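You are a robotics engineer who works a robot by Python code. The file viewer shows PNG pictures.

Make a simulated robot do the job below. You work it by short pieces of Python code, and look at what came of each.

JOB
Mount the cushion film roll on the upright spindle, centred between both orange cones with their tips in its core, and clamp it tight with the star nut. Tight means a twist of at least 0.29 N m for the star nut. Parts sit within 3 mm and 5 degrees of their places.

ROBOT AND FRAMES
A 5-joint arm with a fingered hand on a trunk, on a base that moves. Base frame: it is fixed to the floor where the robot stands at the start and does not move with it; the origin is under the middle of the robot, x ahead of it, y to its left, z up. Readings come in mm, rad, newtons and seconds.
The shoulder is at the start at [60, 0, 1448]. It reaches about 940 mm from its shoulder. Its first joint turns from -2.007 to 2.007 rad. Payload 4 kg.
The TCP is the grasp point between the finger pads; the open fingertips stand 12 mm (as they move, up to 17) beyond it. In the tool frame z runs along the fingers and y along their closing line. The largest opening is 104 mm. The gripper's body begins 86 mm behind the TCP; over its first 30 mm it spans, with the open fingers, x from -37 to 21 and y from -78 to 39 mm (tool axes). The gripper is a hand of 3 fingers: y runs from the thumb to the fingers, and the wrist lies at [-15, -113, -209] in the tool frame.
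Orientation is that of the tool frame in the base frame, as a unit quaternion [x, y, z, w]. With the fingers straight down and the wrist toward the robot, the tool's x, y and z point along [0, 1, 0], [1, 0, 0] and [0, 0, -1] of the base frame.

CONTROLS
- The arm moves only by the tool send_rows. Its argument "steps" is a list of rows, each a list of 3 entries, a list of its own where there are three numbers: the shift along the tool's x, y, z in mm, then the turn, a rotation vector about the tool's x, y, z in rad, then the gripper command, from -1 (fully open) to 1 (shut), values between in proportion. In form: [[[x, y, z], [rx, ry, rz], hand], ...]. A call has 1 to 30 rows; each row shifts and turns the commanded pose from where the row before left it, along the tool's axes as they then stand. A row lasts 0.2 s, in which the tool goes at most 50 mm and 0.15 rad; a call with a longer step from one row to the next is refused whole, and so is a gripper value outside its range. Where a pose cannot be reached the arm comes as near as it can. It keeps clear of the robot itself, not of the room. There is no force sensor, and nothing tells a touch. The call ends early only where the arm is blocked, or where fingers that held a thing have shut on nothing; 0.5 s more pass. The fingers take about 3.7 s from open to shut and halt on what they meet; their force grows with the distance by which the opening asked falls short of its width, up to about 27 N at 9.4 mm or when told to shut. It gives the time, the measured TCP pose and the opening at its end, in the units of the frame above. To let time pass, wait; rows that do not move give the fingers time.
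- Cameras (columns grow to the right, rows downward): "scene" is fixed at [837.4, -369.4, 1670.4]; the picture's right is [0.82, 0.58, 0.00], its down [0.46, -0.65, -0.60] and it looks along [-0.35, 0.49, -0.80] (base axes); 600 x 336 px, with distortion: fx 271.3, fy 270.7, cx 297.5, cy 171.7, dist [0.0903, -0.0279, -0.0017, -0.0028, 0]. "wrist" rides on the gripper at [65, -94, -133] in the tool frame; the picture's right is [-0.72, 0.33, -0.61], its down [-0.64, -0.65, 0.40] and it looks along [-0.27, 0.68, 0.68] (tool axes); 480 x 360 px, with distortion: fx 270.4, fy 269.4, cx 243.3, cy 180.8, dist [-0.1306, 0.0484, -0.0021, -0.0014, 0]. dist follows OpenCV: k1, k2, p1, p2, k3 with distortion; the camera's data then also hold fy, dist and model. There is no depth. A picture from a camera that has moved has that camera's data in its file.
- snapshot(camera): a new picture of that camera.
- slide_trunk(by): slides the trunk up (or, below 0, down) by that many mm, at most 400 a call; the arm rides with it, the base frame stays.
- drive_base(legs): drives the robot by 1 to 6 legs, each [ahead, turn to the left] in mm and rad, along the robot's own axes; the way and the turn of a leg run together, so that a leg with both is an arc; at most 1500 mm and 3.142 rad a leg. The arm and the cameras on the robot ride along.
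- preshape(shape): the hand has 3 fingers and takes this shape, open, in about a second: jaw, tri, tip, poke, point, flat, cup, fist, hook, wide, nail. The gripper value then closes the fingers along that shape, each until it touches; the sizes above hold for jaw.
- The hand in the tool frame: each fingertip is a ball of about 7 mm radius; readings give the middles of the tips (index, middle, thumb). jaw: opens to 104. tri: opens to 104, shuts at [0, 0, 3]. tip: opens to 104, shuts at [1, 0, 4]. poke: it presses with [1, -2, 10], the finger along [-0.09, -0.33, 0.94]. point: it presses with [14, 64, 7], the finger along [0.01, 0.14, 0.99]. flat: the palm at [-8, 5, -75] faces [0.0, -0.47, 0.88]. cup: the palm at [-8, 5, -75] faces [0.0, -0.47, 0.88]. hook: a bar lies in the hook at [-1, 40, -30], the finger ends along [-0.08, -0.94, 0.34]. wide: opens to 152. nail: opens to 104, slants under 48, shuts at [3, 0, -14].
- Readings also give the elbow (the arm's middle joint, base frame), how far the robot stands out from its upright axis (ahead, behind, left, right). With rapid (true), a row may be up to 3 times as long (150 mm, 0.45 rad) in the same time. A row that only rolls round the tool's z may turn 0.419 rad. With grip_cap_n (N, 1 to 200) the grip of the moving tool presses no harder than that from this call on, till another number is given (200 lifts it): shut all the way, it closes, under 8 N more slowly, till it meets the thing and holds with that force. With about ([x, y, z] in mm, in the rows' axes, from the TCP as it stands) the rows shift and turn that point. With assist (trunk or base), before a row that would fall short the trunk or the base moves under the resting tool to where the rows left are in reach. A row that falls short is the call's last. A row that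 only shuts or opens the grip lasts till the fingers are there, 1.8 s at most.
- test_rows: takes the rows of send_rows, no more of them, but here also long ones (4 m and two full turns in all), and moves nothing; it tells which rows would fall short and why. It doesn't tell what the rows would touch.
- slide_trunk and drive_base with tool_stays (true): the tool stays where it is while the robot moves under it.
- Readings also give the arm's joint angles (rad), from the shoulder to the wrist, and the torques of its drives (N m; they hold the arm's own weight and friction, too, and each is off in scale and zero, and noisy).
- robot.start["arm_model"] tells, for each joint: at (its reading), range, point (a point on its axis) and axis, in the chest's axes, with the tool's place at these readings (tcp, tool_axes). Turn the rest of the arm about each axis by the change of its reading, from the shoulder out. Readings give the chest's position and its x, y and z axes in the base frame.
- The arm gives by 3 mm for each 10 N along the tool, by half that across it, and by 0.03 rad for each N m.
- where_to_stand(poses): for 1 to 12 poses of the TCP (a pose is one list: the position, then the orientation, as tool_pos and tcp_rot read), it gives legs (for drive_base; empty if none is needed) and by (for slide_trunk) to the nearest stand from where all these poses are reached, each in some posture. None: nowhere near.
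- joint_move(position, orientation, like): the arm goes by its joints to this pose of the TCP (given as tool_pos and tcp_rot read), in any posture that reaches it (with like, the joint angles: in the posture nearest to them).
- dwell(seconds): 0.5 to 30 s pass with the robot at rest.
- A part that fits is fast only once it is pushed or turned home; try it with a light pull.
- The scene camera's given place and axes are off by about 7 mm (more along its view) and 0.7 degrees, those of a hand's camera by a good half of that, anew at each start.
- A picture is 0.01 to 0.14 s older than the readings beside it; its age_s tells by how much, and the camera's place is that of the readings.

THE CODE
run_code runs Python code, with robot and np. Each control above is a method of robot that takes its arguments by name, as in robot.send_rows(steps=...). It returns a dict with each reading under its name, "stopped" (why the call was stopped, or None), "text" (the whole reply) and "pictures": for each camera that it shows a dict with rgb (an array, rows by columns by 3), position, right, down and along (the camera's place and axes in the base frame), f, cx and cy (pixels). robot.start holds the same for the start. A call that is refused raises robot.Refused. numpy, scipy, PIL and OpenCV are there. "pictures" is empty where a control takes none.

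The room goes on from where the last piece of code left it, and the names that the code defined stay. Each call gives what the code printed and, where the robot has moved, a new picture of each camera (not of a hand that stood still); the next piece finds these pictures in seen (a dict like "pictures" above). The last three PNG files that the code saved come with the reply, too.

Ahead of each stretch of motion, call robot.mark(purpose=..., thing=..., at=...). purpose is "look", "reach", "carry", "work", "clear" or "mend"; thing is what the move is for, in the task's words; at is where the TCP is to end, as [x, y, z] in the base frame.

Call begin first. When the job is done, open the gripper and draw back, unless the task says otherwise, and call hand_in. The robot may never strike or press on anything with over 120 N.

Request:
begin()

```text
The code runs in /workdir/runs/start0.
t: 0.0
tool_pos: [335.4, 18.9, 1019.2]
tcp_rot: [0.706, 0.708, 0.001, -0.002]
grip_width: 103.6
shape: jaw
fingertips: [[6.0, 57.3, 2.7], [-10.5, 58.7, 3.9], [0.3, -58.8, 1.3]]
joint angles: [-0.012, 1.176, 0.0, 2.557, 0.0, -1.237, 0.01]
joint torques: [-0.18, -17.89, -0.7, 1.37, 0.04, -0.84, -0.06]
elbow: [388.2, 3.3, 1543.7]
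trunk travel left (down, up): [-961.0, 29.0]
robot x, y, heading: [-1.4, 0.6, -0.001]
stands out: [457.0, 286.0, 326.0, 326.0]
chest position: [-1.0, 0.5, 1448.4]
chest axes: [[1.0, 0.0, 0.0], [0.0, 1.0, -0.0001], [0.0, 0.0001, 1.0]]
at 0 s; pictures: scene, wrist
```

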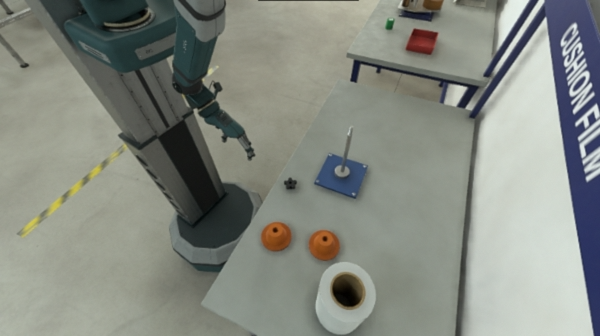

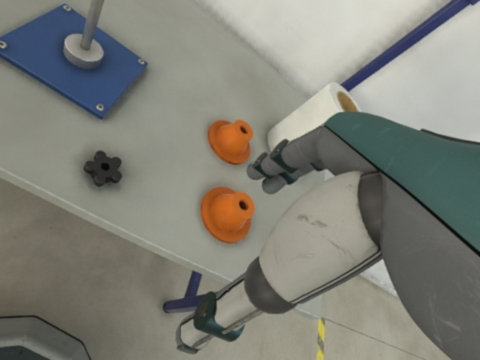

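```python
import cv2, json
from PIL import Image
s=robot.start
print({k:v for k,v in s.items() if k not in('pictures','text')})
for c,p in s['pictures'].items():
    print(c,{k:v for k,v in p.items() if k!='rgb'})
def big(p,name,box=None,sc=3):
    a=p['rgb'] if isinstance(p,dict) else p
    a=np.asarray(a).astype(np.uint8)
    if box: a=a[box[1]:box[3],box[0]:box[2]]
    Image.fromarray(cv2.resize(a,None,fx=sc,fy=sc,interpolation=cv2.INTER_CUBIC)).save(name)
big(s['pictures']['scene'],'a.png',(240,110,400,336),6)
big(s['pictures']['wrist'],'b.png',None,3)
```

```text
{'stopped': None, 't': 0.0, 'tool_pos': [335.4, 18.9, 1019.2], 'tcp_rot': [0.706, 0.708, 0.001, -0.002], 'grip_width': 103.6, 'shape': 'jaw', 'fingertips': [[6.0, 57.3, 2.7], [-10.5, 58.7, 3.9], [0.3, -58.8, 1.3]], 'joint angles': [-0.012, 1.176, 0.0, 2.557, 0.0, -1.237, 0.01], 'joint torques': [-0.18, -17.89, -0.7, 1.37, 0.04, -0.84, -0.06], 'elbow': [388.2, 3.3, 1543.7], 'trunk travel left (down, up)': [-961.0, 29.0], 'robot x, y, heading': [-1.4, 0.6, -0.001], 'stands out': [457.0, 286.0, 326.0, 326.0], 'chest position': [-1.0, 0.5, 1448.4], 'chest axes': [[1.0, 0.0, 0.0], [0.0, 1.0, -0.0001], [0.0, 0.0001, 1.0]], 'arm_model': {'at': [-0.01239, 1.17583, 0.0, 2.55691, 0.0, -1.23691, 0.0103], 'range': [[-1.95477, 1.95477], [-0.31416, 2.70526], [0.0, 0.0], [0.03491, 2.56563], [0.0, 0.0], [-2.00713, 2.00713], [-3.00197, 3.00197]], 'point': [[59.9, -0.1, -99.9], [59.9, -0.1, 0.1], [153.9, 1.0, 39.3], [387.5, 3.9, 96.2], [355.3, 3.5, -18.9], [220.9, 1.9, -219.1], [263.1, 2.4, -275.0]], 'axis': [[0.0, 0.0001, -1.0], [-0.0124, 0.9999, 0.0001], [0.0, 0.0, 0.0], [-0.0124, 0.9999, 0.0001], [0.0, 0.0, 0.0], [-0.0124, 0.9999, 0.0001], [0.6018, 0.0075, -0.7986]], 'slides': [False, False, False, False, False, False, False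], 'tcp': [334.4, 18.8, -428.2], 'tool_axes': [[-0.0042, 1.0, 0.0062], [1.0, 0.0042, 0.0], [0.0, 0.0062, -1.0]]}}
scene {'position': array([ 837.4, -369.4, 1670.4]), 'right': array([0.8168, 0.5769, 0.    ]), 'down': array([ 0.4598, -0.6511, -0.6039]), 'along': array([-0.3484,  0.4933, -0.7971]), 'f': 271.3, 'cx': 297.5, 'cy': 171.7, 'fy': 270.7, 'dist': array([ 0.0903, -0.0279, -0.0017, -0.0028,  0.    ]), 'model': 'radial', 'age_s': 0.035}
wrist {'position': array([ 239.3,   82. , 1152.2]), 'right': array([ 0.3298, -0.7217,  0.6086]), 'down': array([-0.6501, -0.6411, -0.4079]), 'along': array([ 0.6845, -0.2612, -0.6805]), 'f': 270.4, 'cx': 243.3, 'cy': 180.8, 'fy': 269.4, 'dist': array([-0.1306,  0.0484, -0.0021, -0.0014,  0.    ]), 'model': 'radial', 'age_s': 0.038}
at 0 s; pictures: a.png, b.png
```

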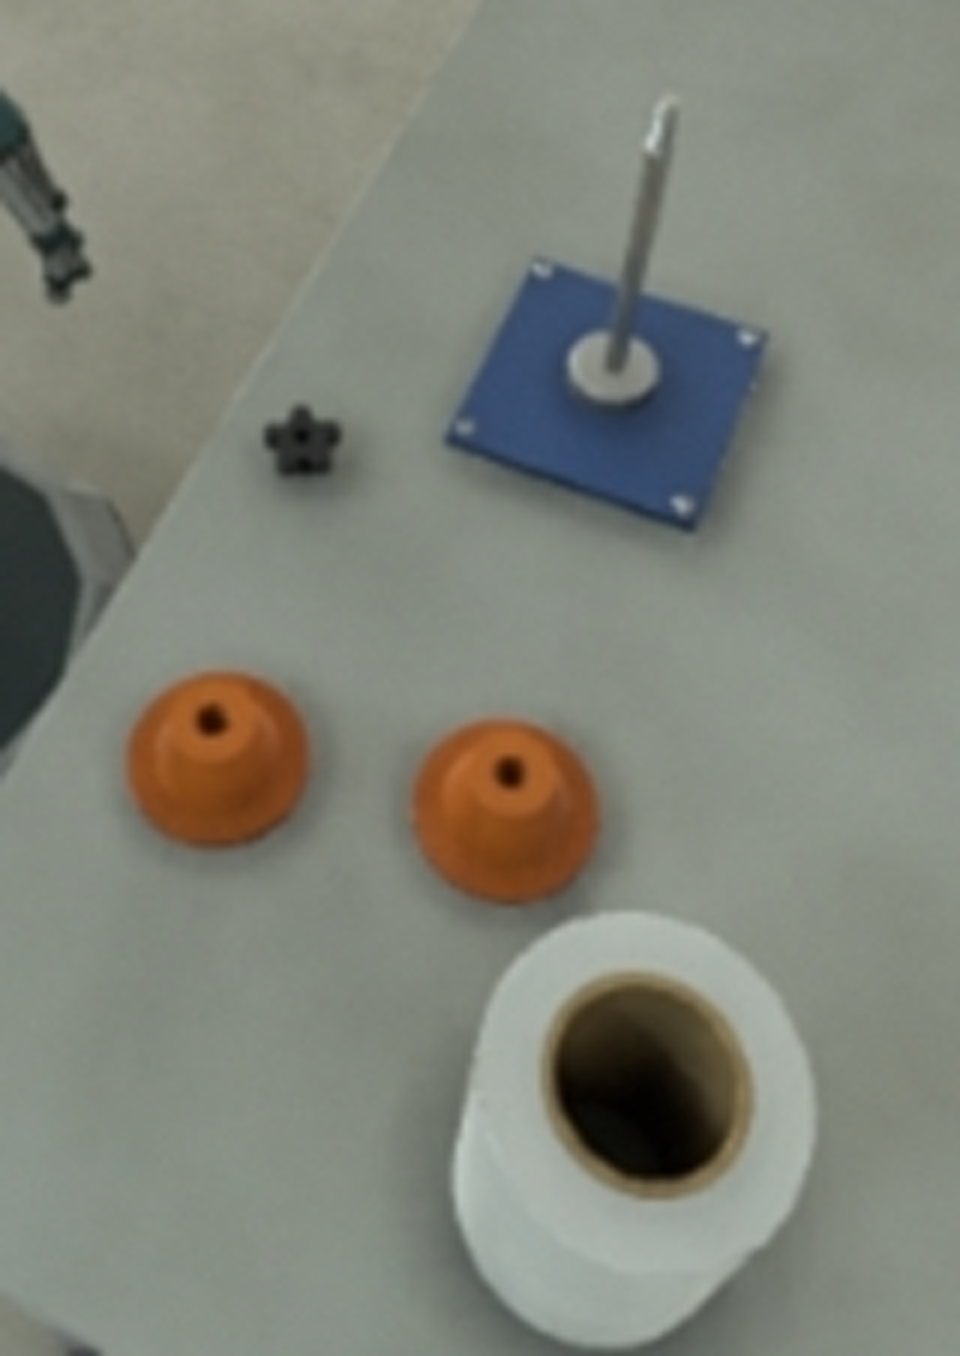

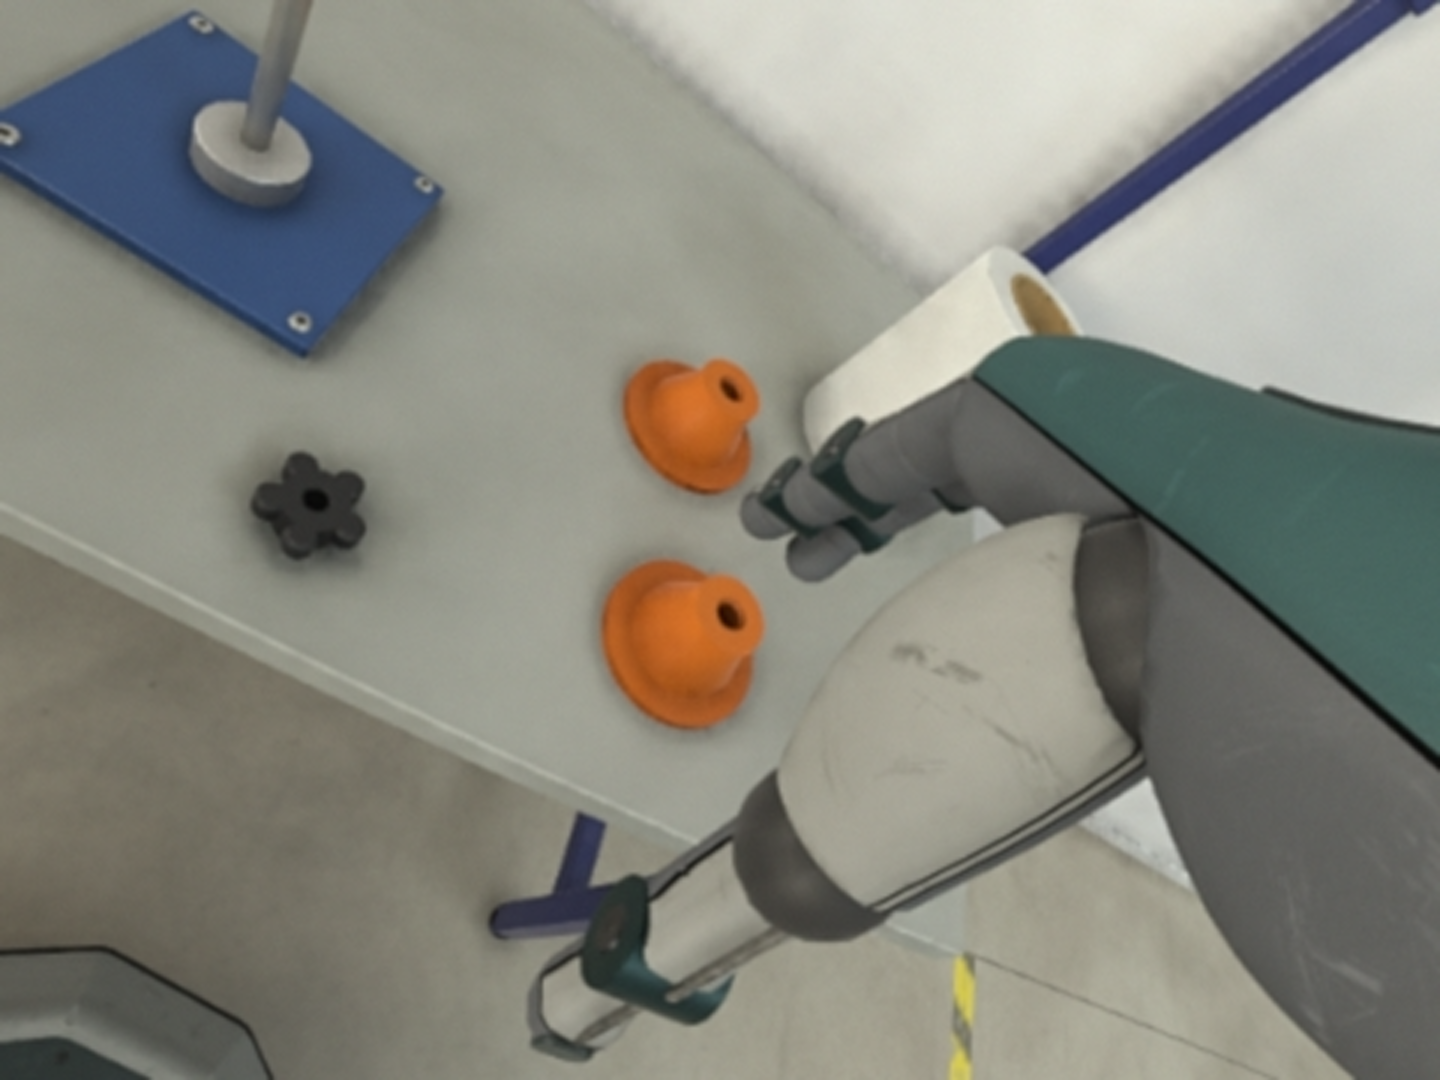

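```python
from scipy.spatial.transform import Rotation as Rot
from scipy.optimize import least_squares
np.set_printoptions(precision=3,suppress=True,linewidth=160)
def K(p): return np.array([[p['f'],0,p['cx']],[0,p['fy'],p['cy']],[0,0,1.]])
def Rc(p): return np.array([p['right'],p['down'],p['along']],float).T
def ray(p,uv):
    x=cv2.undistortPointsIter(np.array([[uv]],float),K(p),np.array(p['dist'],float),None,None,(3,100,1e-9))[0,0]
    d=Rc(p)@np.array([x[0],x[1],1.]); return np.array(p['position'],float),d/np.linalg.norm(d)
def proj(p,X):
    X=np.atleast_2d(np.array(X,float)); Y=(X-np.array(p['position']))@np.linalg.inv(Rc(p)).T
    return cv2.projectPoints(Y,np.zeros(3),np.zeros(3),K(p),np.array(p['dist'],float))[0][:,0]
def onz(p,uv,z):
    o,d=ray(p,uv); return o+d*(z-o[2])/d[2]
def tri(*obs):
    A=np.zeros((3,3));b=np.zeros(3);rs=[ray(p,uv) for p,uv in obs]
    for o,d in rs:
        M=np.eye(3)-np.outer(d,d);A+=M;b+=M@o
    X=np.linalg.solve(A,b)
    return X,[round(float(np.linalg.norm(np.cross(X-o,d))),1) for o,d in rs]
def avg(cam,n=6):
    ps=[robot.snapshot(camera=cam)['pictures'][cam] for i in range(n)]
    p=dict(ps[-1]);p['rgb']=np.mean([q['rgb'].astype(float) for q in ps],0); return p
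S0=avg('scene');W0=avg('wrist')
print(np.abs(S0['rgb']-s['pictures']['scene']['rgb']).mean())
def sa(u,v): return (240+(u+.5)/6-.5,110+(v+.5)/6-.5)
def wb(u,v): return ((u+.5)/3-.5,(v+.5)/3-.5)
pairs={'nut':((302,435),(315,498)),'coneA':((211,719),(730,615)),'coneB':((510,772),(730,389)),
'b_nearR':((464,427),(300,321)),'b_farR':((682,503),(425,184)),'b_farL':((747,338),(201,24)),'b_nearL':((541,268),(5,133)),'spbase':((616,364),(257,141))}
for k,(a,b) in pairs.items(): print(k,*tri((S0,sa(*a)),(W0,wb(*b))))
big(S0,'a.png',(270,115,390,210),10)
big(W0,'b.png',(180,70,380,260),6)
big(S0,'c.png',None,3)
```

```text
0.657668099647266
nut [449.968 136.439 767.952] [7.8, 7.8]
coneA [541.154 -76.884 802.728] [5.4, 5.4]
coneB [698.458  -3.376 805.39 ] [7.8, 7.8]
b_nearR [532.545 211.806 761.393] [9.4, 9.4]
b_farR [683.819 239.652 766.575] [9.3, 9.3]
b_farL [653.391 391.711 766.076] [10.6, 10.6]
b_nearL [500.518 362.495 766.375] [9.5, 9.5]
spbase [594.887 302.94  782.592] [8.5, 8.5]
at 0 s; pictures: a.png, b.png, c.png
```

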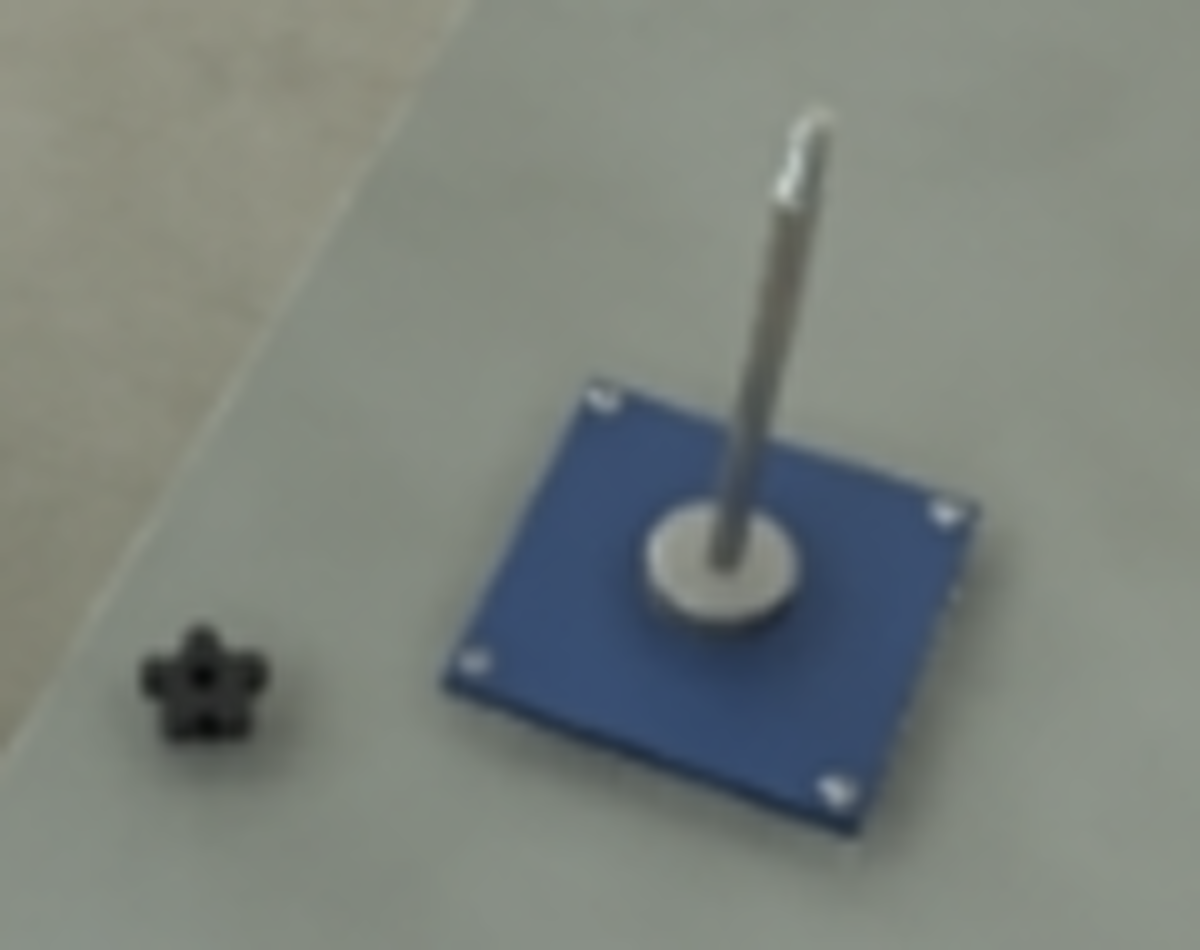

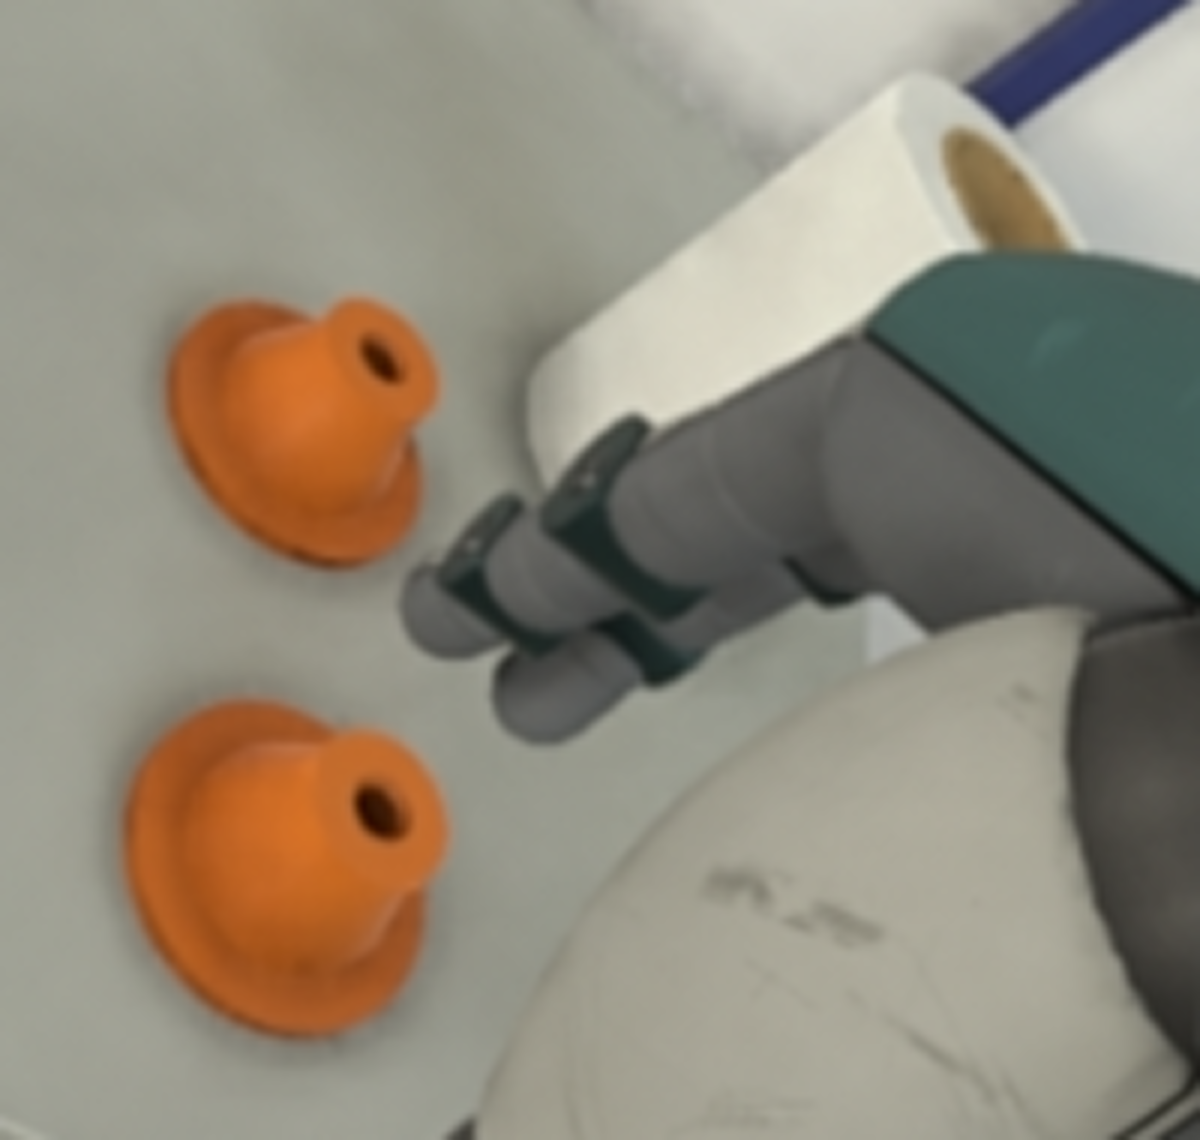

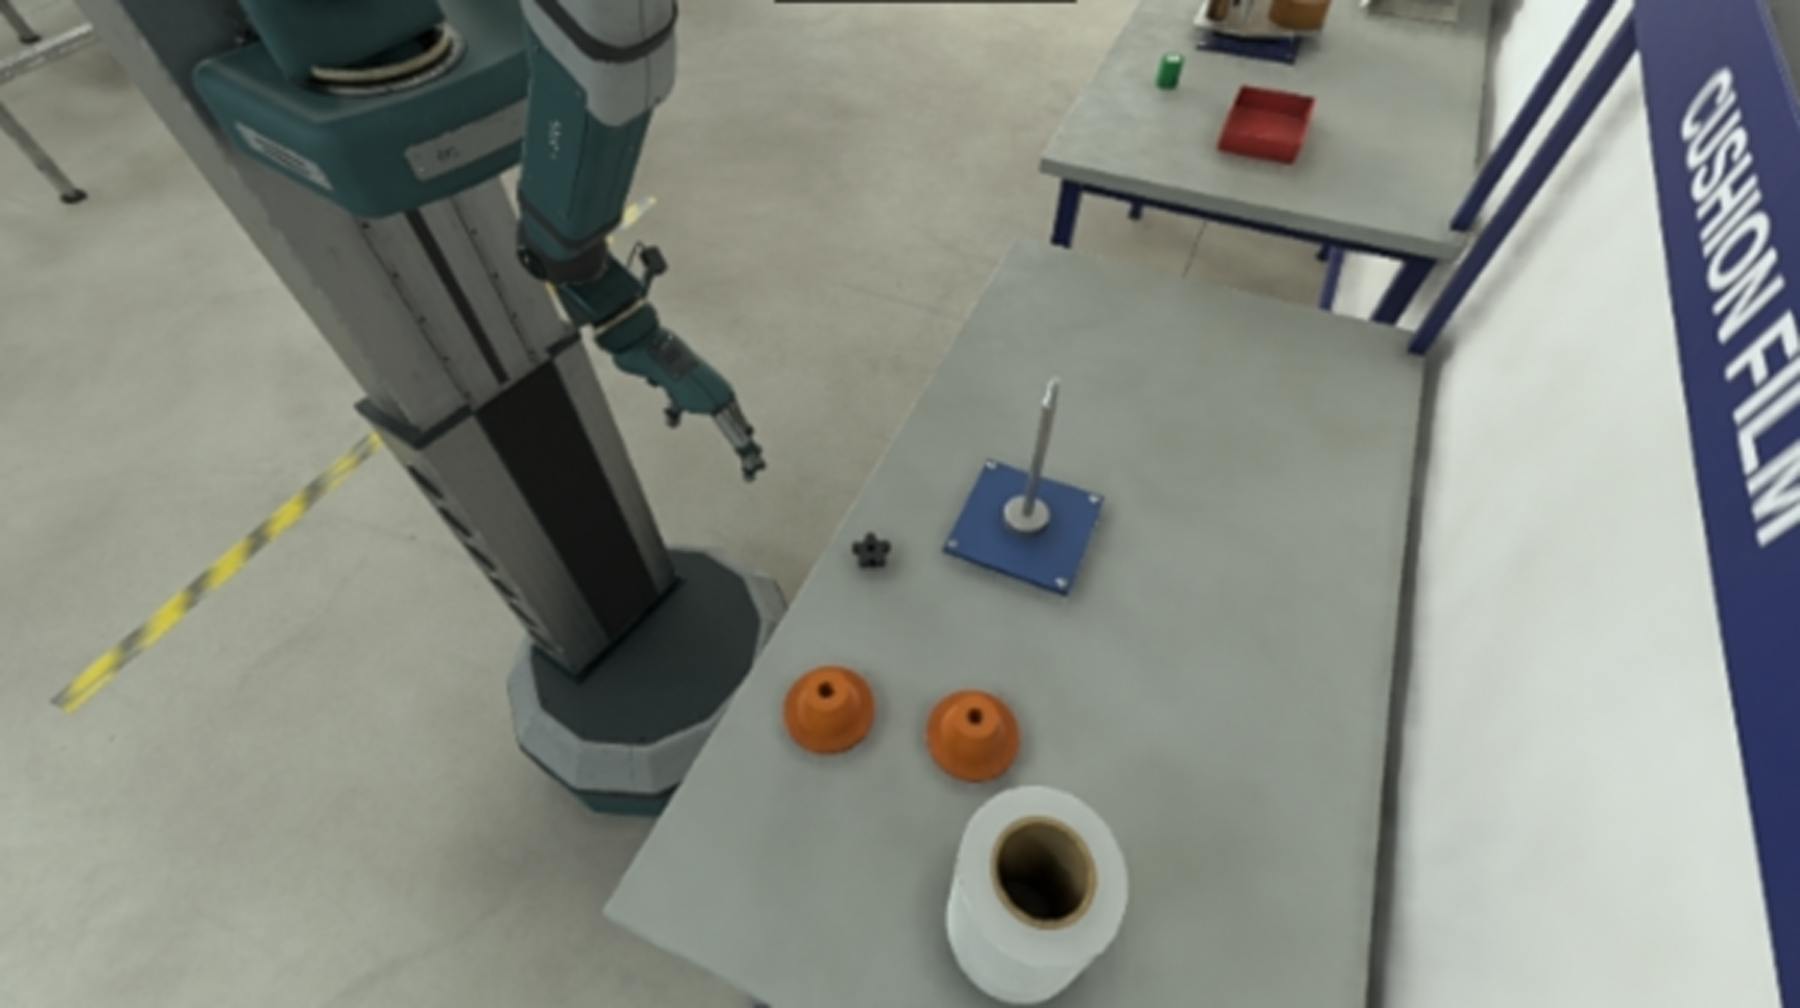

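```python
def pose(r): return np.array(r['tool_pos'],float),Rot.from_quat(r['tcp_rot']).as_matrix()
def tipsW(r):
    p,R=pose(r); return np.array(r['fingertips'])@R.T+p
def circ(c,r,n=72,ax=(0,0,1)):
    ax=np.array(ax,float);ax/=np.linalg.norm(ax)
    u=np.cross([0,1,0],ax) if abs(ax[1])<0.9 else np.cross([1,0,0],ax);u/=np.linalg.norm(u);v=np.cross(ax,u)
    t=np.linspace(0,2*np.pi,n,endpoint=False)
    return np.array(c,float)+r*(np.outer(np.cos(t),u)+np.outer(np.sin(t),v))
def ball(p,c,r,n=24): return circ(c,r,n,np.array(c)-p['position'])
def ov(p,name,box=None,sc=4,pts=(),uv=(),gam=1.0,grid=True):
    a=np.asarray(p['rgb'],np.float32)
    if box is None: box=(0,0,a.shape[1],a.shape[0])
    box=[int(max(box[0],0)),int(max(box[1],0)),int(min(box[2],a.shape[1])),int(min(box[3],a.shape[0]))]
    a=a[box[1]:box[3],box[0]:box[2]]
    a=np.clip(cv2.resize(a,None,fx=sc,fy=sc,interpolation=cv2.INTER_CUBIC),0,255)
    a=np.ascontiguousarray((255*(a/255)**gam).astype(np.uint8))
    cols=[(255,0,0),(0,255,0),(0,255,255),(255,255,0),(255,0,255),(0,0,255)]
    L=[proj(p,P) for P in pts]+[np.atleast_2d(u) for u in uv]
    for i,U in enumerate(L):
        for u in U:
            q=((u-np.array(box[:2])+.5)*sc-.5)
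            if np.all(np.abs(q)<1e4): cv2.circle(a,(int(round(q[0])),int(round(q[1]))),1,cols[i%6],-1)
    if grid:
        st=10 if sc>=5 else 20 if sc>=3 else 50
        for x in range((box[0]//st+1)*st,box[2],st):
            X=int((x-box[0]+.5)*sc-.5);cv2.line(a,(X,0),(X,8),(255,255,0),1);cv2.putText(a,str(x),(X-12,20),0,0.4,(255,255,0),1)
        for y in range((box[1]//st+1)*st,box[3],st):
            Y=int((y-box[1]+.5)*sc-.5);cv2.line(a,(0,Y),(8,Y),(255,255,0),1);cv2.putText(a,str(y),(10,Y+4),0,0.4,(255,255,0),1)
    Image.fromarray(a).save(name)
T=tipsW(s)
ov(W0,'a.png',(160,130,320,360),5,[ball(W0,t,7) for t in T])
ov(S0,'b.png',(190,70,270,170),10,[ball(S0,t,7) for t in T]+[W0['position']])
r=robot.snapshot(camera='wrist');print({k:v for k,v in r.items() if k not in('pictures','text')})
```

```text
{'stopped': None, 'taken': ''}
at 0 s; pictures: a.png, b.png
```

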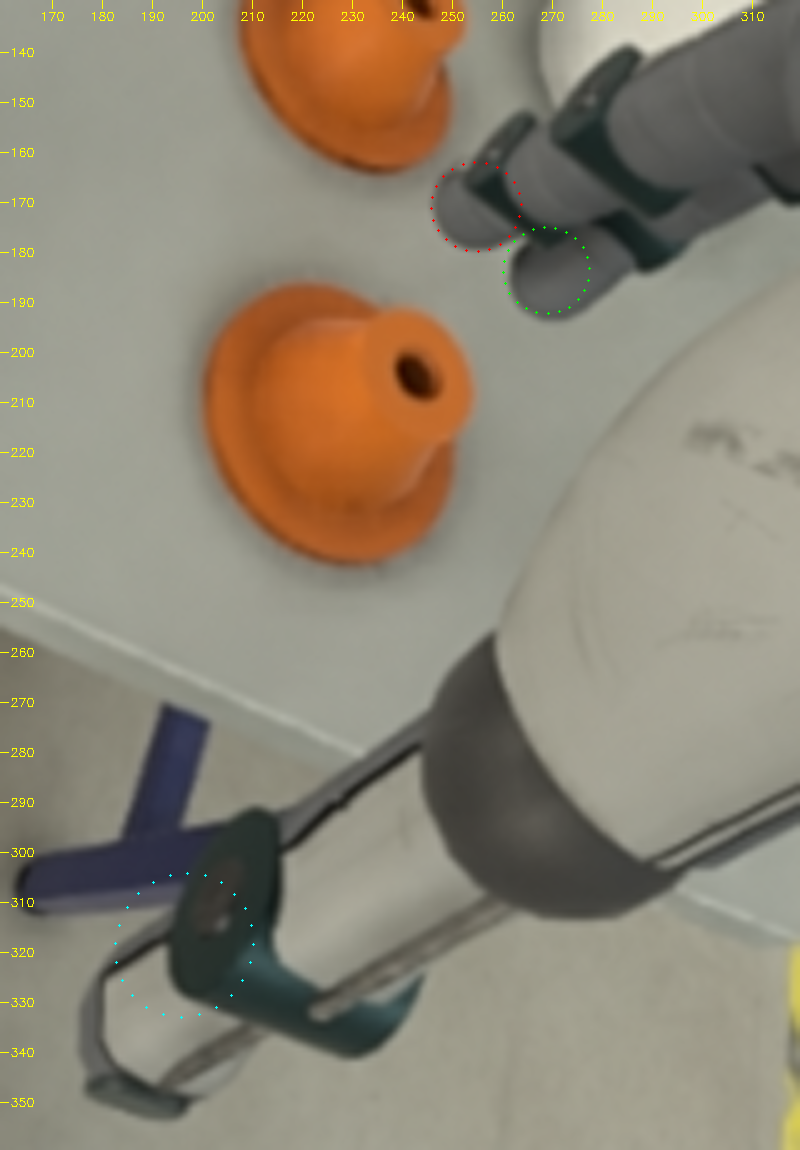

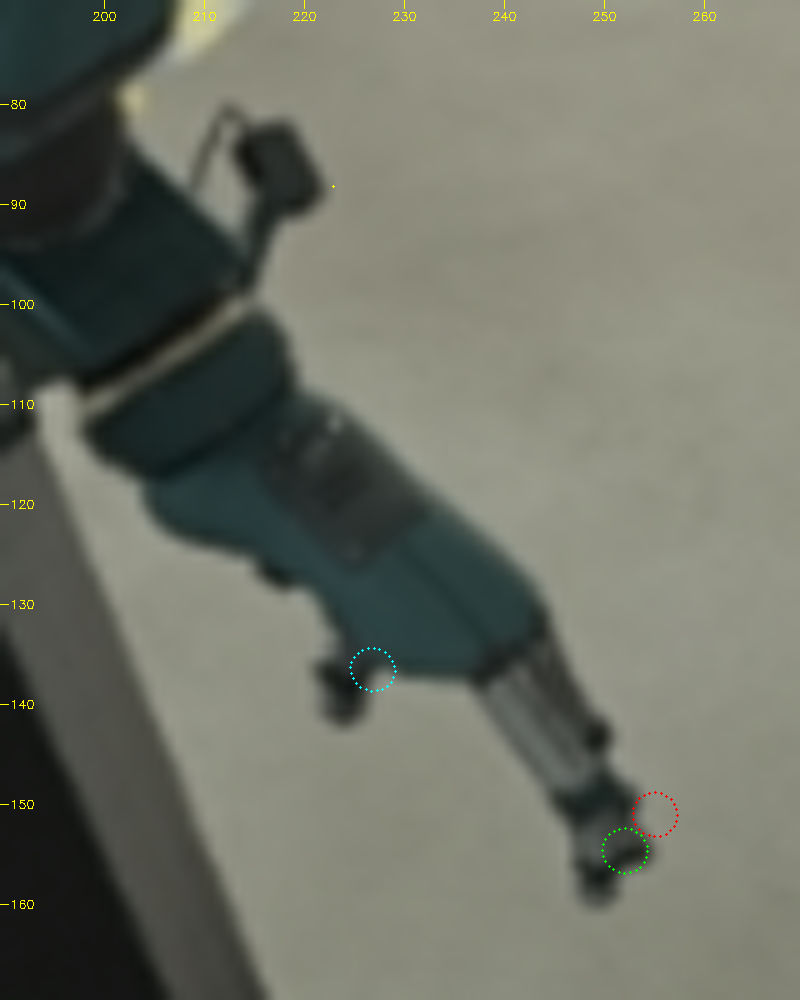

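```python
def corr(p,c):
    q=dict(p);R=Rc(p);U,_,Vt=np.linalg.svd(R);R=U@Vt
    q['position']=np.array(p['position'])+R@c[:3]
    R2=R@Rot.from_rotvec(c[3:6]).as_matrix()
    q['right'],q['down'],q['along']=R2.T; return q
names=list(pairs)
X0=np.array([tri((S0,sa(*a)),(W0,wb(*b)))[0] for a,b in pairs.values()])
def res(x):
    S=corr(S0,x[:6]);W=corr(W0,x[6:12]);X=x[12:].reshape(-1,3);r=[]
    r+=list(x[:3]/[5,5,9])+list(x[3:6]/0.009)+list(x[6:9]/[3,3,5])+list(x[9:12]/0.005)
    for i,(a,b) in enumerate(pairs.values()):
        w=0.4 if names[i]!='spbase' else 1
        r+=list((proj(S,X[i])[0]-sa(*a))/w)+list((proj(W,X[i])[0]-wb(*b))/w)
    r+=[(X[1,2]-X[2,2])/.2]+list((X[3:7,2]-X[3:7,2].mean())/.2)+list((X[3:7,:2].mean(0)-X[7,:2])/.5)
    r+=list((proj(S,T[1])[0]-[249.3,158.3])/.5)+list((proj(S,T[2])[0]-[223.8,140.2])/.5)
    r+=list((proj(W,T[0])[0]-[254.8,171.3])/.7)+list((proj(W,T[1])[0]-[270,185.3])/.7)
    return np.array(r)
o=least_squares(res,np.r_[np.zeros(12),X0.ravel()],x_scale='jac');print(o.cost,o.x[:12]);
cS,cW=o.x[:6],o.x[6:12]
for n,X in zip(names,o.x[12:].reshape(-1,3)):print(n,X)
S=corr(S0,cS);W=corr(W0,cW)
for z in (930,950,970):
    P=np.array([onz(S,sa(*u),z) for u in [(632,911),(816,1120),(478,1070),(680,1275)]]);print(z,P[:,:2].mean(0),np.linalg.norm(P[0]-P[3]),np.linalg.norm(P[1]-P[2]))
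print(tri((S,sa(647,1083)),(W,(180+1010/6,70+212/6))))
print([onz(S,(270+815/10-.5,115+118/10-.5),z) for z in (1020,1040,1060,1080)])
```

```text
5.277677612863748 [ 3.001 -4.395  0.375  0.008  0.006  0.001  0.113 -1.215  5.761 -0.001 -0.001  0.001]
nut [450.851 140.813 777.964]
coneA [539.18  -68.487 809.823]
coneB [696.964   3.592 809.825]
b_nearR [532.791 215.967 770.431]
b_farR [685.589 244.987 770.473]
b_farL [656.236 397.494 770.451]
b_nearL [503.984 367.698 770.464]
spbase [594.737 306.473 788.671]
930 [ 838.203 -134.801] 143.0441734190232 141.92128888176975
950 [ 838.189 -140.99 ] 139.19245559413577 138.0998067126524
970 [ 838.176 -147.178] 135.3407377692484 134.27832454353526
(array([ 837.954, -139.187,  957.291]), [3.4, 3.4])
[array([ 589.467,  319.63 , 1020.   ]), array([ 597.072,  298.665, 1040.   ]), array([ 604.678,  277.7  , 1060.   ]), array([ 612.284,  256.735, 1080.   ])]
at 0 s; pictures: none, as the robot has not moved
```

```python
zt=760
def conem(x,y): return [circ([x,y,zt],52),circ([x,y,zt+5],52),circ([x,y,zt+5],39),circ([x,y,810],23),circ([x,y,810],9)]
M=conem(539.2,-68.5)+conem(697,3.6)+[circ([838,-144,zt],68.5),circ([838,-144,960],68.5),circ([838,-144,960],38),circ([838,-144,960],42)]
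ov(W,'a.png',(190,70,370,250),6,M)
ov(S,'b.png',(250,210,390,336),8,M)
ov(W,'c.png',(70,135,140,200),14,[circ([450.8,140.8,778],27),circ([450.8,140.8,778],7)],gam=0.55)
```

```text
at 0 s; pictures: a.png, b.png, c.png
```

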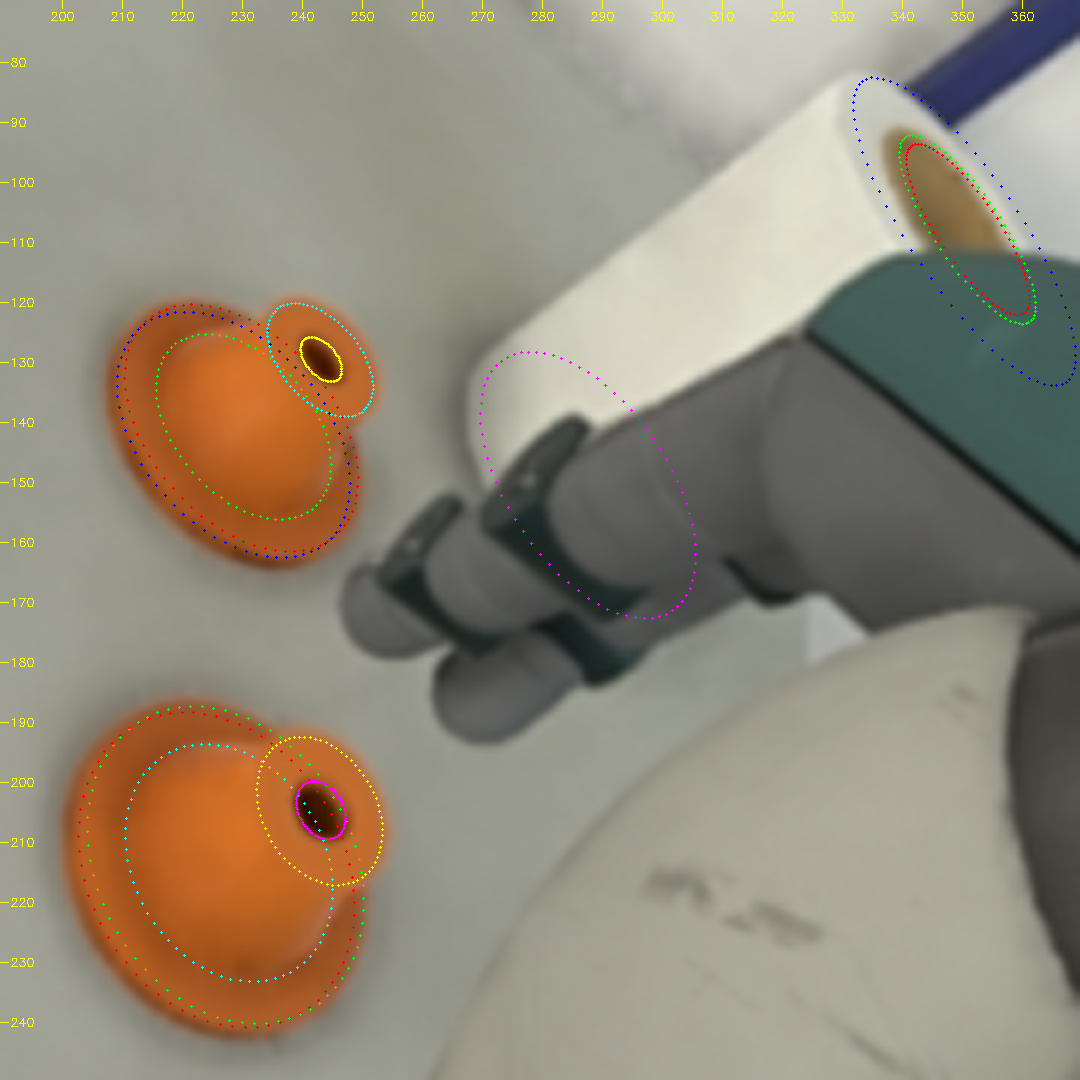

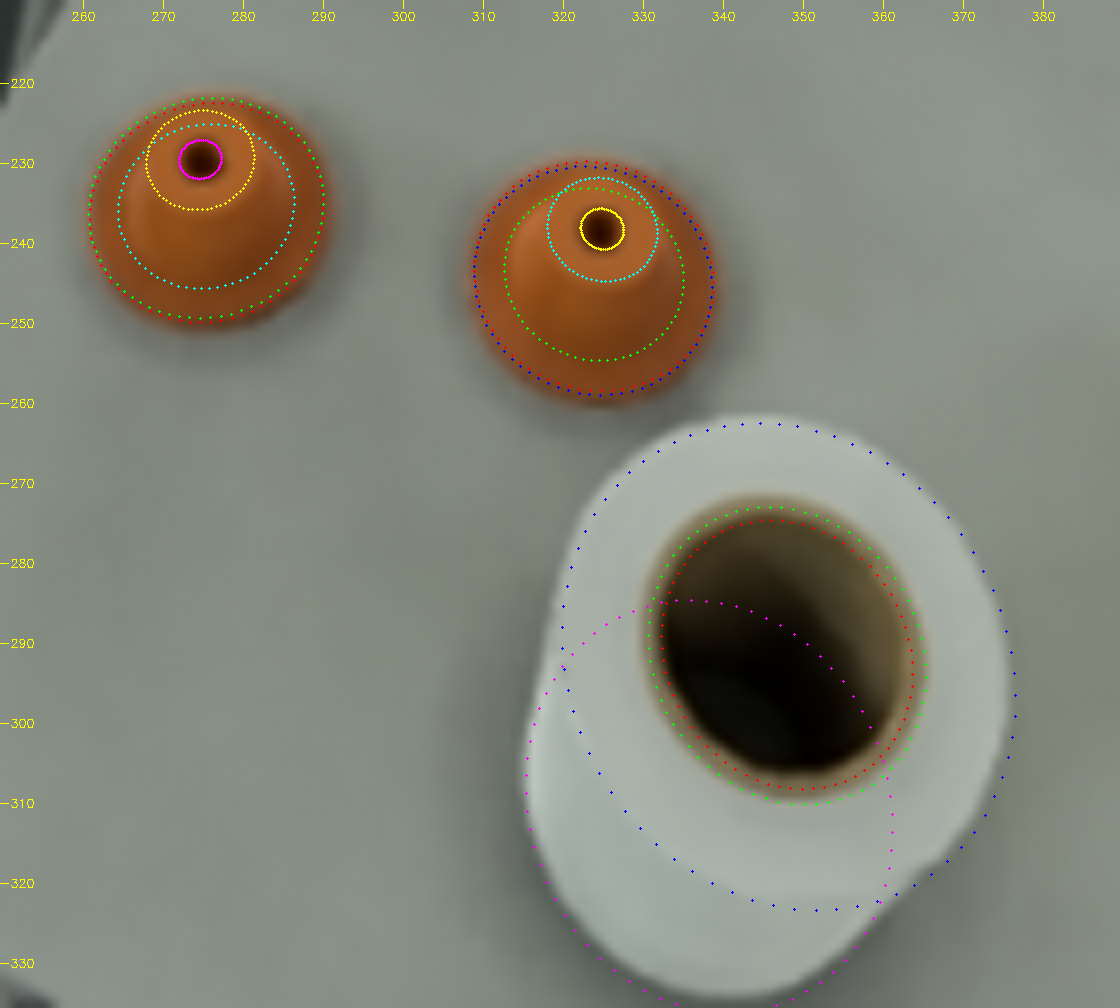

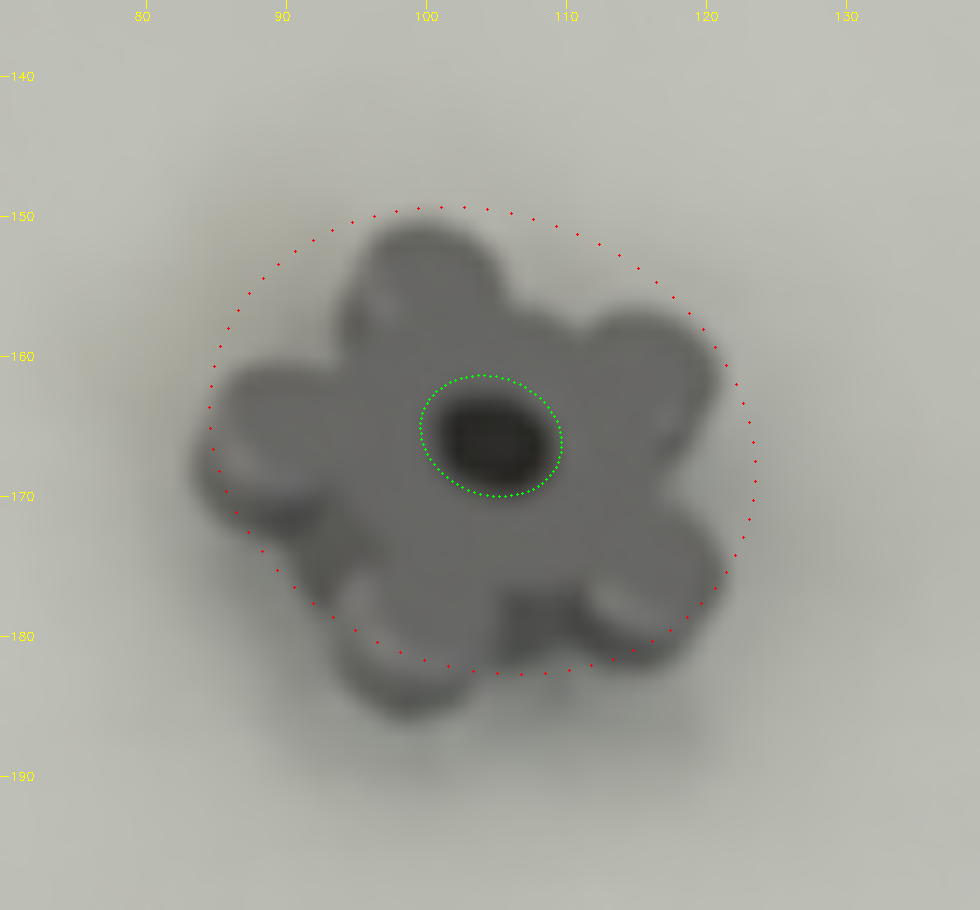

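```python
from scipy.ndimage import map_coordinates, gaussian_filter1d
def fproj(p,X):
    Y=(np.atleast_2d(X)-p['position'])@Rc(p); x=Y[:,0]/Y[:,2];y=Y[:,1]/Y[:,2]
    k1,k2,p1,p2,_=p['dist'];r2=x*x+y*y;f=1+k1*r2+k2*r2*r2
    return np.c_[p['f']*(x*f+2*p1*x*y+p2*(r2+2*x*x))+p['cx'],p['fy']*(y*f+p1*(r2+2*y*y)+2*p2*x*y)+p['cy']]
P=dict(zt=757,Rf=54,tf=4,Rb=40,Rt=24,H=53,Rh=8.5,Ax=539.2,Ay=-68.5,Bx=697,By=3.6,Lx=838,Ly=-139,Ro=69,Ri=38,Rk=43,Hr=197,
       Sx=594.7,Sy=306.5,Rcol=30,zcol=788.7,Rs=8,zs=1000,Rth=6,ztop=1033,zpl=768,pa=0.19,pb=77.7,zb=770.4,Nx=450.8,Ny=140.8,Nz=778)
for i in range(6): P['s%d'%i]=cS[i];P['w%d'%i]=cW[i]
def cam(P,v):
    k='s' if v['t']=='s' else 'w'
    q=corr(v['p'],np.array([P[k+str(i)] for i in range(6)]))
    if v['t']=='w' and v['n']+'_0' in P: q=corr(q,np.array([P[v['n']+'_%d'%i] for i in range(6)]))
    return q
Z=np.array([0,0,1.])
# an object is a function P -> (origin, axis, [(h0,r0,h1,r1)...] solids, [(h,r)...] extra rings)
def cone_shape(P): return [(0,P['Rf'],P['tf'],P['Rf']),(P['tf'],P['Rb'],P['H'],P['Rt'])],[(P['H'],P['Rh']),(0,P['Rh'])]
def roll_shape(P): return [(0,P['Ro'],P['Hr'],P['Ro'])],[(P['Hr'],P['Rk']),(P['Hr'],P['Ri'])]
OBJ=dict(A=lambda P:(np.array([P['Ax'],P['Ay'],P['zt']]),Z)+cone_shape(P),
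 B=lambda P:(np.array([P['Bx'],P['By'],P['zt']]),Z)+cone_shape(P),
 L=lambda P:(np.array([P['Lx'],P['Ly'],P['zt']]),Z)+roll_shape(P),
 S=lambda P:(np.array([P['Sx'],P['Sy'],0]),Z,[(P['zpl'],P['Rcol'],P['zcol'],P['Rcol']),(P['zcol'],P['Rs'],P['zs'],P['Rs']),(P['zs'],P['Rth'],P['ztop'],P['Rth'])],[]))
def basis(a):
    u=np.cross([0,1,0],a) if abs(a[1])<0.9 else np.cross([1,0,0],a);u=u/np.linalg.norm(u);return u,np.cross(a,u)
def curve(ob,cid,t,C):
    o,a,sol,ex=ob;u,v=basis(a);k,i,j=cid
    if k in'rx':
        h,r=(sol[i][2*j],sol[i][2*j+1]) if k=='r' else ex[i]
        return o+h*a+r*(np.outer(np.cos(t),u)+np.outer(np.sin(t),v))
    h0,r0,h1,r1=sol[i];d=C-o;hc=d@a;rc=r0+(r1-r0)*(hc-h0)/(h1-h0);rho=np.hypot(d@u,d@v)
    ph=np.arctan2(d@v,d@u)+(1 if j else -1)*np.arccos(np.clip(rc/rho,-1,1))
    e=np.cos(ph)*u+np.sin(ph)*v
    return o+np.outer(h0+(h1-h0)*t,a)+np.outer(r0+(r1-r0)*t,e)
def hidden(X,C,obs):
    d=C-X;d/=np.linalg.norm(d,axis=1)[:,None];ss=np.r_[np.arange(0.7,20,0.7),np.arange(20,330,2.)]
    Q=X[:,None]+d[:,None]*ss[None,:,None];hid=np.zeros(len(X),bool)
    for o,a,sol,ex in obs:
        h=(Q-o)@a;r=np.linalg.norm(Q-o-h[...,None]*a,axis=2)
        for h0,r0,h1,r1 in sol: hid|=((h>h0+.03)&(h<h1-.03)&(r<r0+(r1-r0)*(h-h0)/(h1-h0)-.05)).any(1)
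    return hid
def findedge(img,U,N,w,ch=None):
    ss=np.arange(-w-1,w+1.01,.1);Q=U[:,None]+N[:,None]*ss[None,:,None]
    V=np.stack([map_coordinates(img[...,c],[Q[...,1],Q[...,0]],order=3,mode='nearest') for c in range(3)],-1)
    G=gaussian_filter1d(V,3,axis=1,order=1)*10
    G=np.linalg.norm(G,axis=2) if ch is None else np.abs(G@np.array(ch))
    G=G[:,10:-10];k=G.argmax(1);g=G.max(1);ok=(k>0)&(k<G.shape[1]-1)
    return U+N*ss[10:-10][k][:,None],g*ok
def measure(P,v,w=2.5,gmin=7):
    c=cam(P,v);C=c['position'];obs=[OBJ[n](P) for n in v['cur']];E=[];img=np.asarray(v['p']['rgb'],float);Hh,Ww=img.shape[:2]
    for n,cids in v['cur'].items():
        ob=OBJ[n](P)
        for cid in cids:
            t=np.linspace(0,2*np.pi,40) if cid[0]!='l' else np.linspace(0,1,40)
            Lp=np.linalg.norm(np.diff(fproj(c,curve(ob,cid,t,C)),axis=0),axis=1).sum()
            m=int(np.clip(Lp/3,6,80))
            t=np.linspace(0,2*np.pi,m,endpoint=False) if cid[0]!='l' else np.linspace(.08,.92,m)
            X=curve(ob,cid,t,C);U=fproj(c,X);Tn=fproj(c,curve(ob,cid,t+1e-3,C))-U;N=np.c_[-Tn[:,1],Tn[:,0]];N/=np.linalg.norm(N,axis=1)[:,None]+1e-12
            ok=~hidden(X,C,obs)&(U[:,0]>3)&(U[:,1]>3)&(U[:,0]<Ww-4)&(U[:,1]<Hh-4)&((X-C)@c['along']>20)
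            if v.get('mask') is not None:
                ok&=v['mask'][np.clip(U[:,1].round().astype(int),0,Hh-1),np.clip(U[:,0].round().astype(int),0,Ww-1)]==0
            if not ok.any(): continue
            M,g=findedge(img,U[ok],N[ok],w);k=g>gmin
            if k.any():E.append((n,cid,t[ok][k],M[k],N[ok][k]))
    v['E']=E
def bolt(P,i):
    a=P['pa'];sx,sy=[(-1,-1),(1,-1),(1,1),(-1,1)][i]
    return np.array([P['Sx']+P['pb']*(sx*np.cos(a)-sy*np.sin(a)),P['Sy']+P['pb']*(sx*np.sin(a)+sy*np.cos(a)),P['zb']])
def vres(P,v):
    c=cam(P,v);r=[]
    for n,cid,t,M,N in v.get('E',[]):
        r.append(((fproj(c,curve(OBJ[n](P),cid,t,c['position']))-M)*N).sum(1)/v.get('sig',.5))
    for f,uv,sg in v.get('pts',[]): r.append((fproj(c,f(P))[0]-uv)/sg)
    return np.concatenate(r) if r else np.zeros(0)
PRI={}
for i in range(6):PRI['s%d'%i]=(0,[5,5,9,.009,.009,.009][i]);PRI['w%d'%i]=(0,[3,3,5,.005,.005,.005][i])
PRI.update(tf=(4,2),Rb=(40,2),zpl=(768,5),zs=(1000,10),ztop=(1033,10),Rth=(6,1))
def fit(P,views,keys,it=3,w=2.5,extra=None,show=True):
    for n in range(it):
        for v in views: measure(P,v,w if n==0 else min(w,2) if n==1 else 1.5)
        def f(x):
            Q=dict(P);Q.update(zip(keys,x))
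            r=np.concatenate([vres(Q,v) for v in views]);r=np.sign(r)*np.sqrt(2.25*np.log1p(r*r/2.25))
            return np.r_[r,[(Q[k]-PRI[k][0])/PRI[k][1] for k in keys if k in PRI],extra(Q) if extra else []]
        o=least_squares(f,np.array([P[k] for k in keys],float),x_scale='jac',max_nfev=12);P.update(zip(keys,o.x))
    sd=np.sqrt(np.diag(np.linalg.pinv(o.jac.T@o.jac,rcond=1e-16)))
    if show:
        print(' '.join('%s=%.*f(%.*f)'%(k,4 if e<.02 else 1,P[k],4 if e<.02 else 1,e) for k,e in zip(keys,sd) if '_' not in k))
        print({v['n']:round(float(np.median(np.abs(vres(P,v)))),2) for v in views})
def show(P,v,name,box=None,sc=3,gam=1,pts=()):
    c=cam(P,v);A=[fproj(c,curve(OBJ[n](P),cid,t,c['position'])) for n,cid,t,M,N in v['E']]+[fproj(c,f(P)) for f,_,_ in v.get('pts',[])]
    ov(c,name,box,sc,uv=[np.vstack([e[3] for e in v['E']]),np.vstack(A)]+[fproj(c,q) for q in pts],gam=gam)
def pmask(*polys,shape=(360,480)):
    m=np.zeros(shape,np.uint8)
    for q in polys: cv2.fillPoly(m,[np.array(q,np.int32)],1)
    return m
CC=[('r',0,0),('r',0,1),('r',1,1),('x',0,0)]
LC=[('r',0,0),('r',0,1),('l',0,0),('l',0,1),('x',0,0)]
SC=[('r',0,1),('l',1,0),('l',1,1)]
bn=['b_nearR','b_farR','b_farL','b_nearL'];nutf=lambda P:np.array([P['Nx'],P['Ny'],P['Nz']])
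vS0=dict(n='S0',t='s',p=S0,cur=dict(A=[CC[0],CC[3]],B=[CC[0],CC[3]],L=LC+[('x',1,0)],S=SC),
  pts=[((lambda P,i=i:bolt(P,i)),sa(*pairs[bn[i]][0]),.4) for i in range(4)]+[(nutf,sa(*pairs['nut'][0]),.4),(lambda P:T[1],(249.3,158.3),.5),(lambda P:T[2],(223.8,140.2),.7)])
vW0=dict(n='W0',t='w',p=W0,cur=dict(A=CC,B=CC,L=LC,S=SC+[('r',0,0)]),mask=pmask([(243,165),(285,135),(335,108),(480,100),(480,360),(160,360),(260,240),(262,195)]),
  pts=[((lambda P,i=i:bolt(P,i)),wb(*pairs[bn[i]][1]),.4) for i in range(4)]+[(nutf,wb(*pairs['nut'][1]),.4),(lambda P:T[0],(254.8,171.3),.7),(lambda P:T[1],(270,185.3),.7)])
VIEWS=[vS0,vW0]
fit(P,VIEWS,list(P),it=4)
show(P,vW0,'a.png',(0,0,380,260),4);show(P,vS0,'b.png',(250,115,390,336),6)
```

```text
zt=754.9(2.5) Rf=55.7(0.5) tf=0.9(0.4) Rb=40.0(2.0) Rt=24.9(0.3) H=52.3(0.6) Rh=8.6(0.3) Ax=539.6(1.7) Ay=-69.9(1.2) Bx=696.8(2.8) By=1.1(1.4) Lx=835.8(3.8) Ly=-141.1(2.3) Ro=69.6(0.6) Ri=37.5(0.4) Rk=43.7(0.4) Hr=198.4(1.7) Sx=595.4(2.5) Sy=304.1(2.5) Rcol=29.8(0.3) zcol=784.8(2.4) Rs=7.7(0.1) zs=1000.0(10.0) Rth=6.0(1.0) ztop=1033.0(10.0) zpl=767.4(2.5) pa=0.1853(0.0050) pb=77.1(0.7) zb=768.0(2.5) Nx=451.0(1.7) Ny=139.0(1.4) Nz=777.4(3.0) s0=7.9(2.8) w0=0.7(0.6) s1=-10.8(2.1) w1=-2.6(0.7) s2=-0.7(7.0) w2=9.0(2.2) s3=0.0001(0.0019) w3=-0.0082(0.0029) s4=-0.0001(0.0027) w4=-0.0030(0.0022) s5=0.0033(0.0035) w5=0.0012(0.0029)
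{'S0': 0.23, 'W0': 0.38}
at 0 s; pictures: a.png, b.png
```

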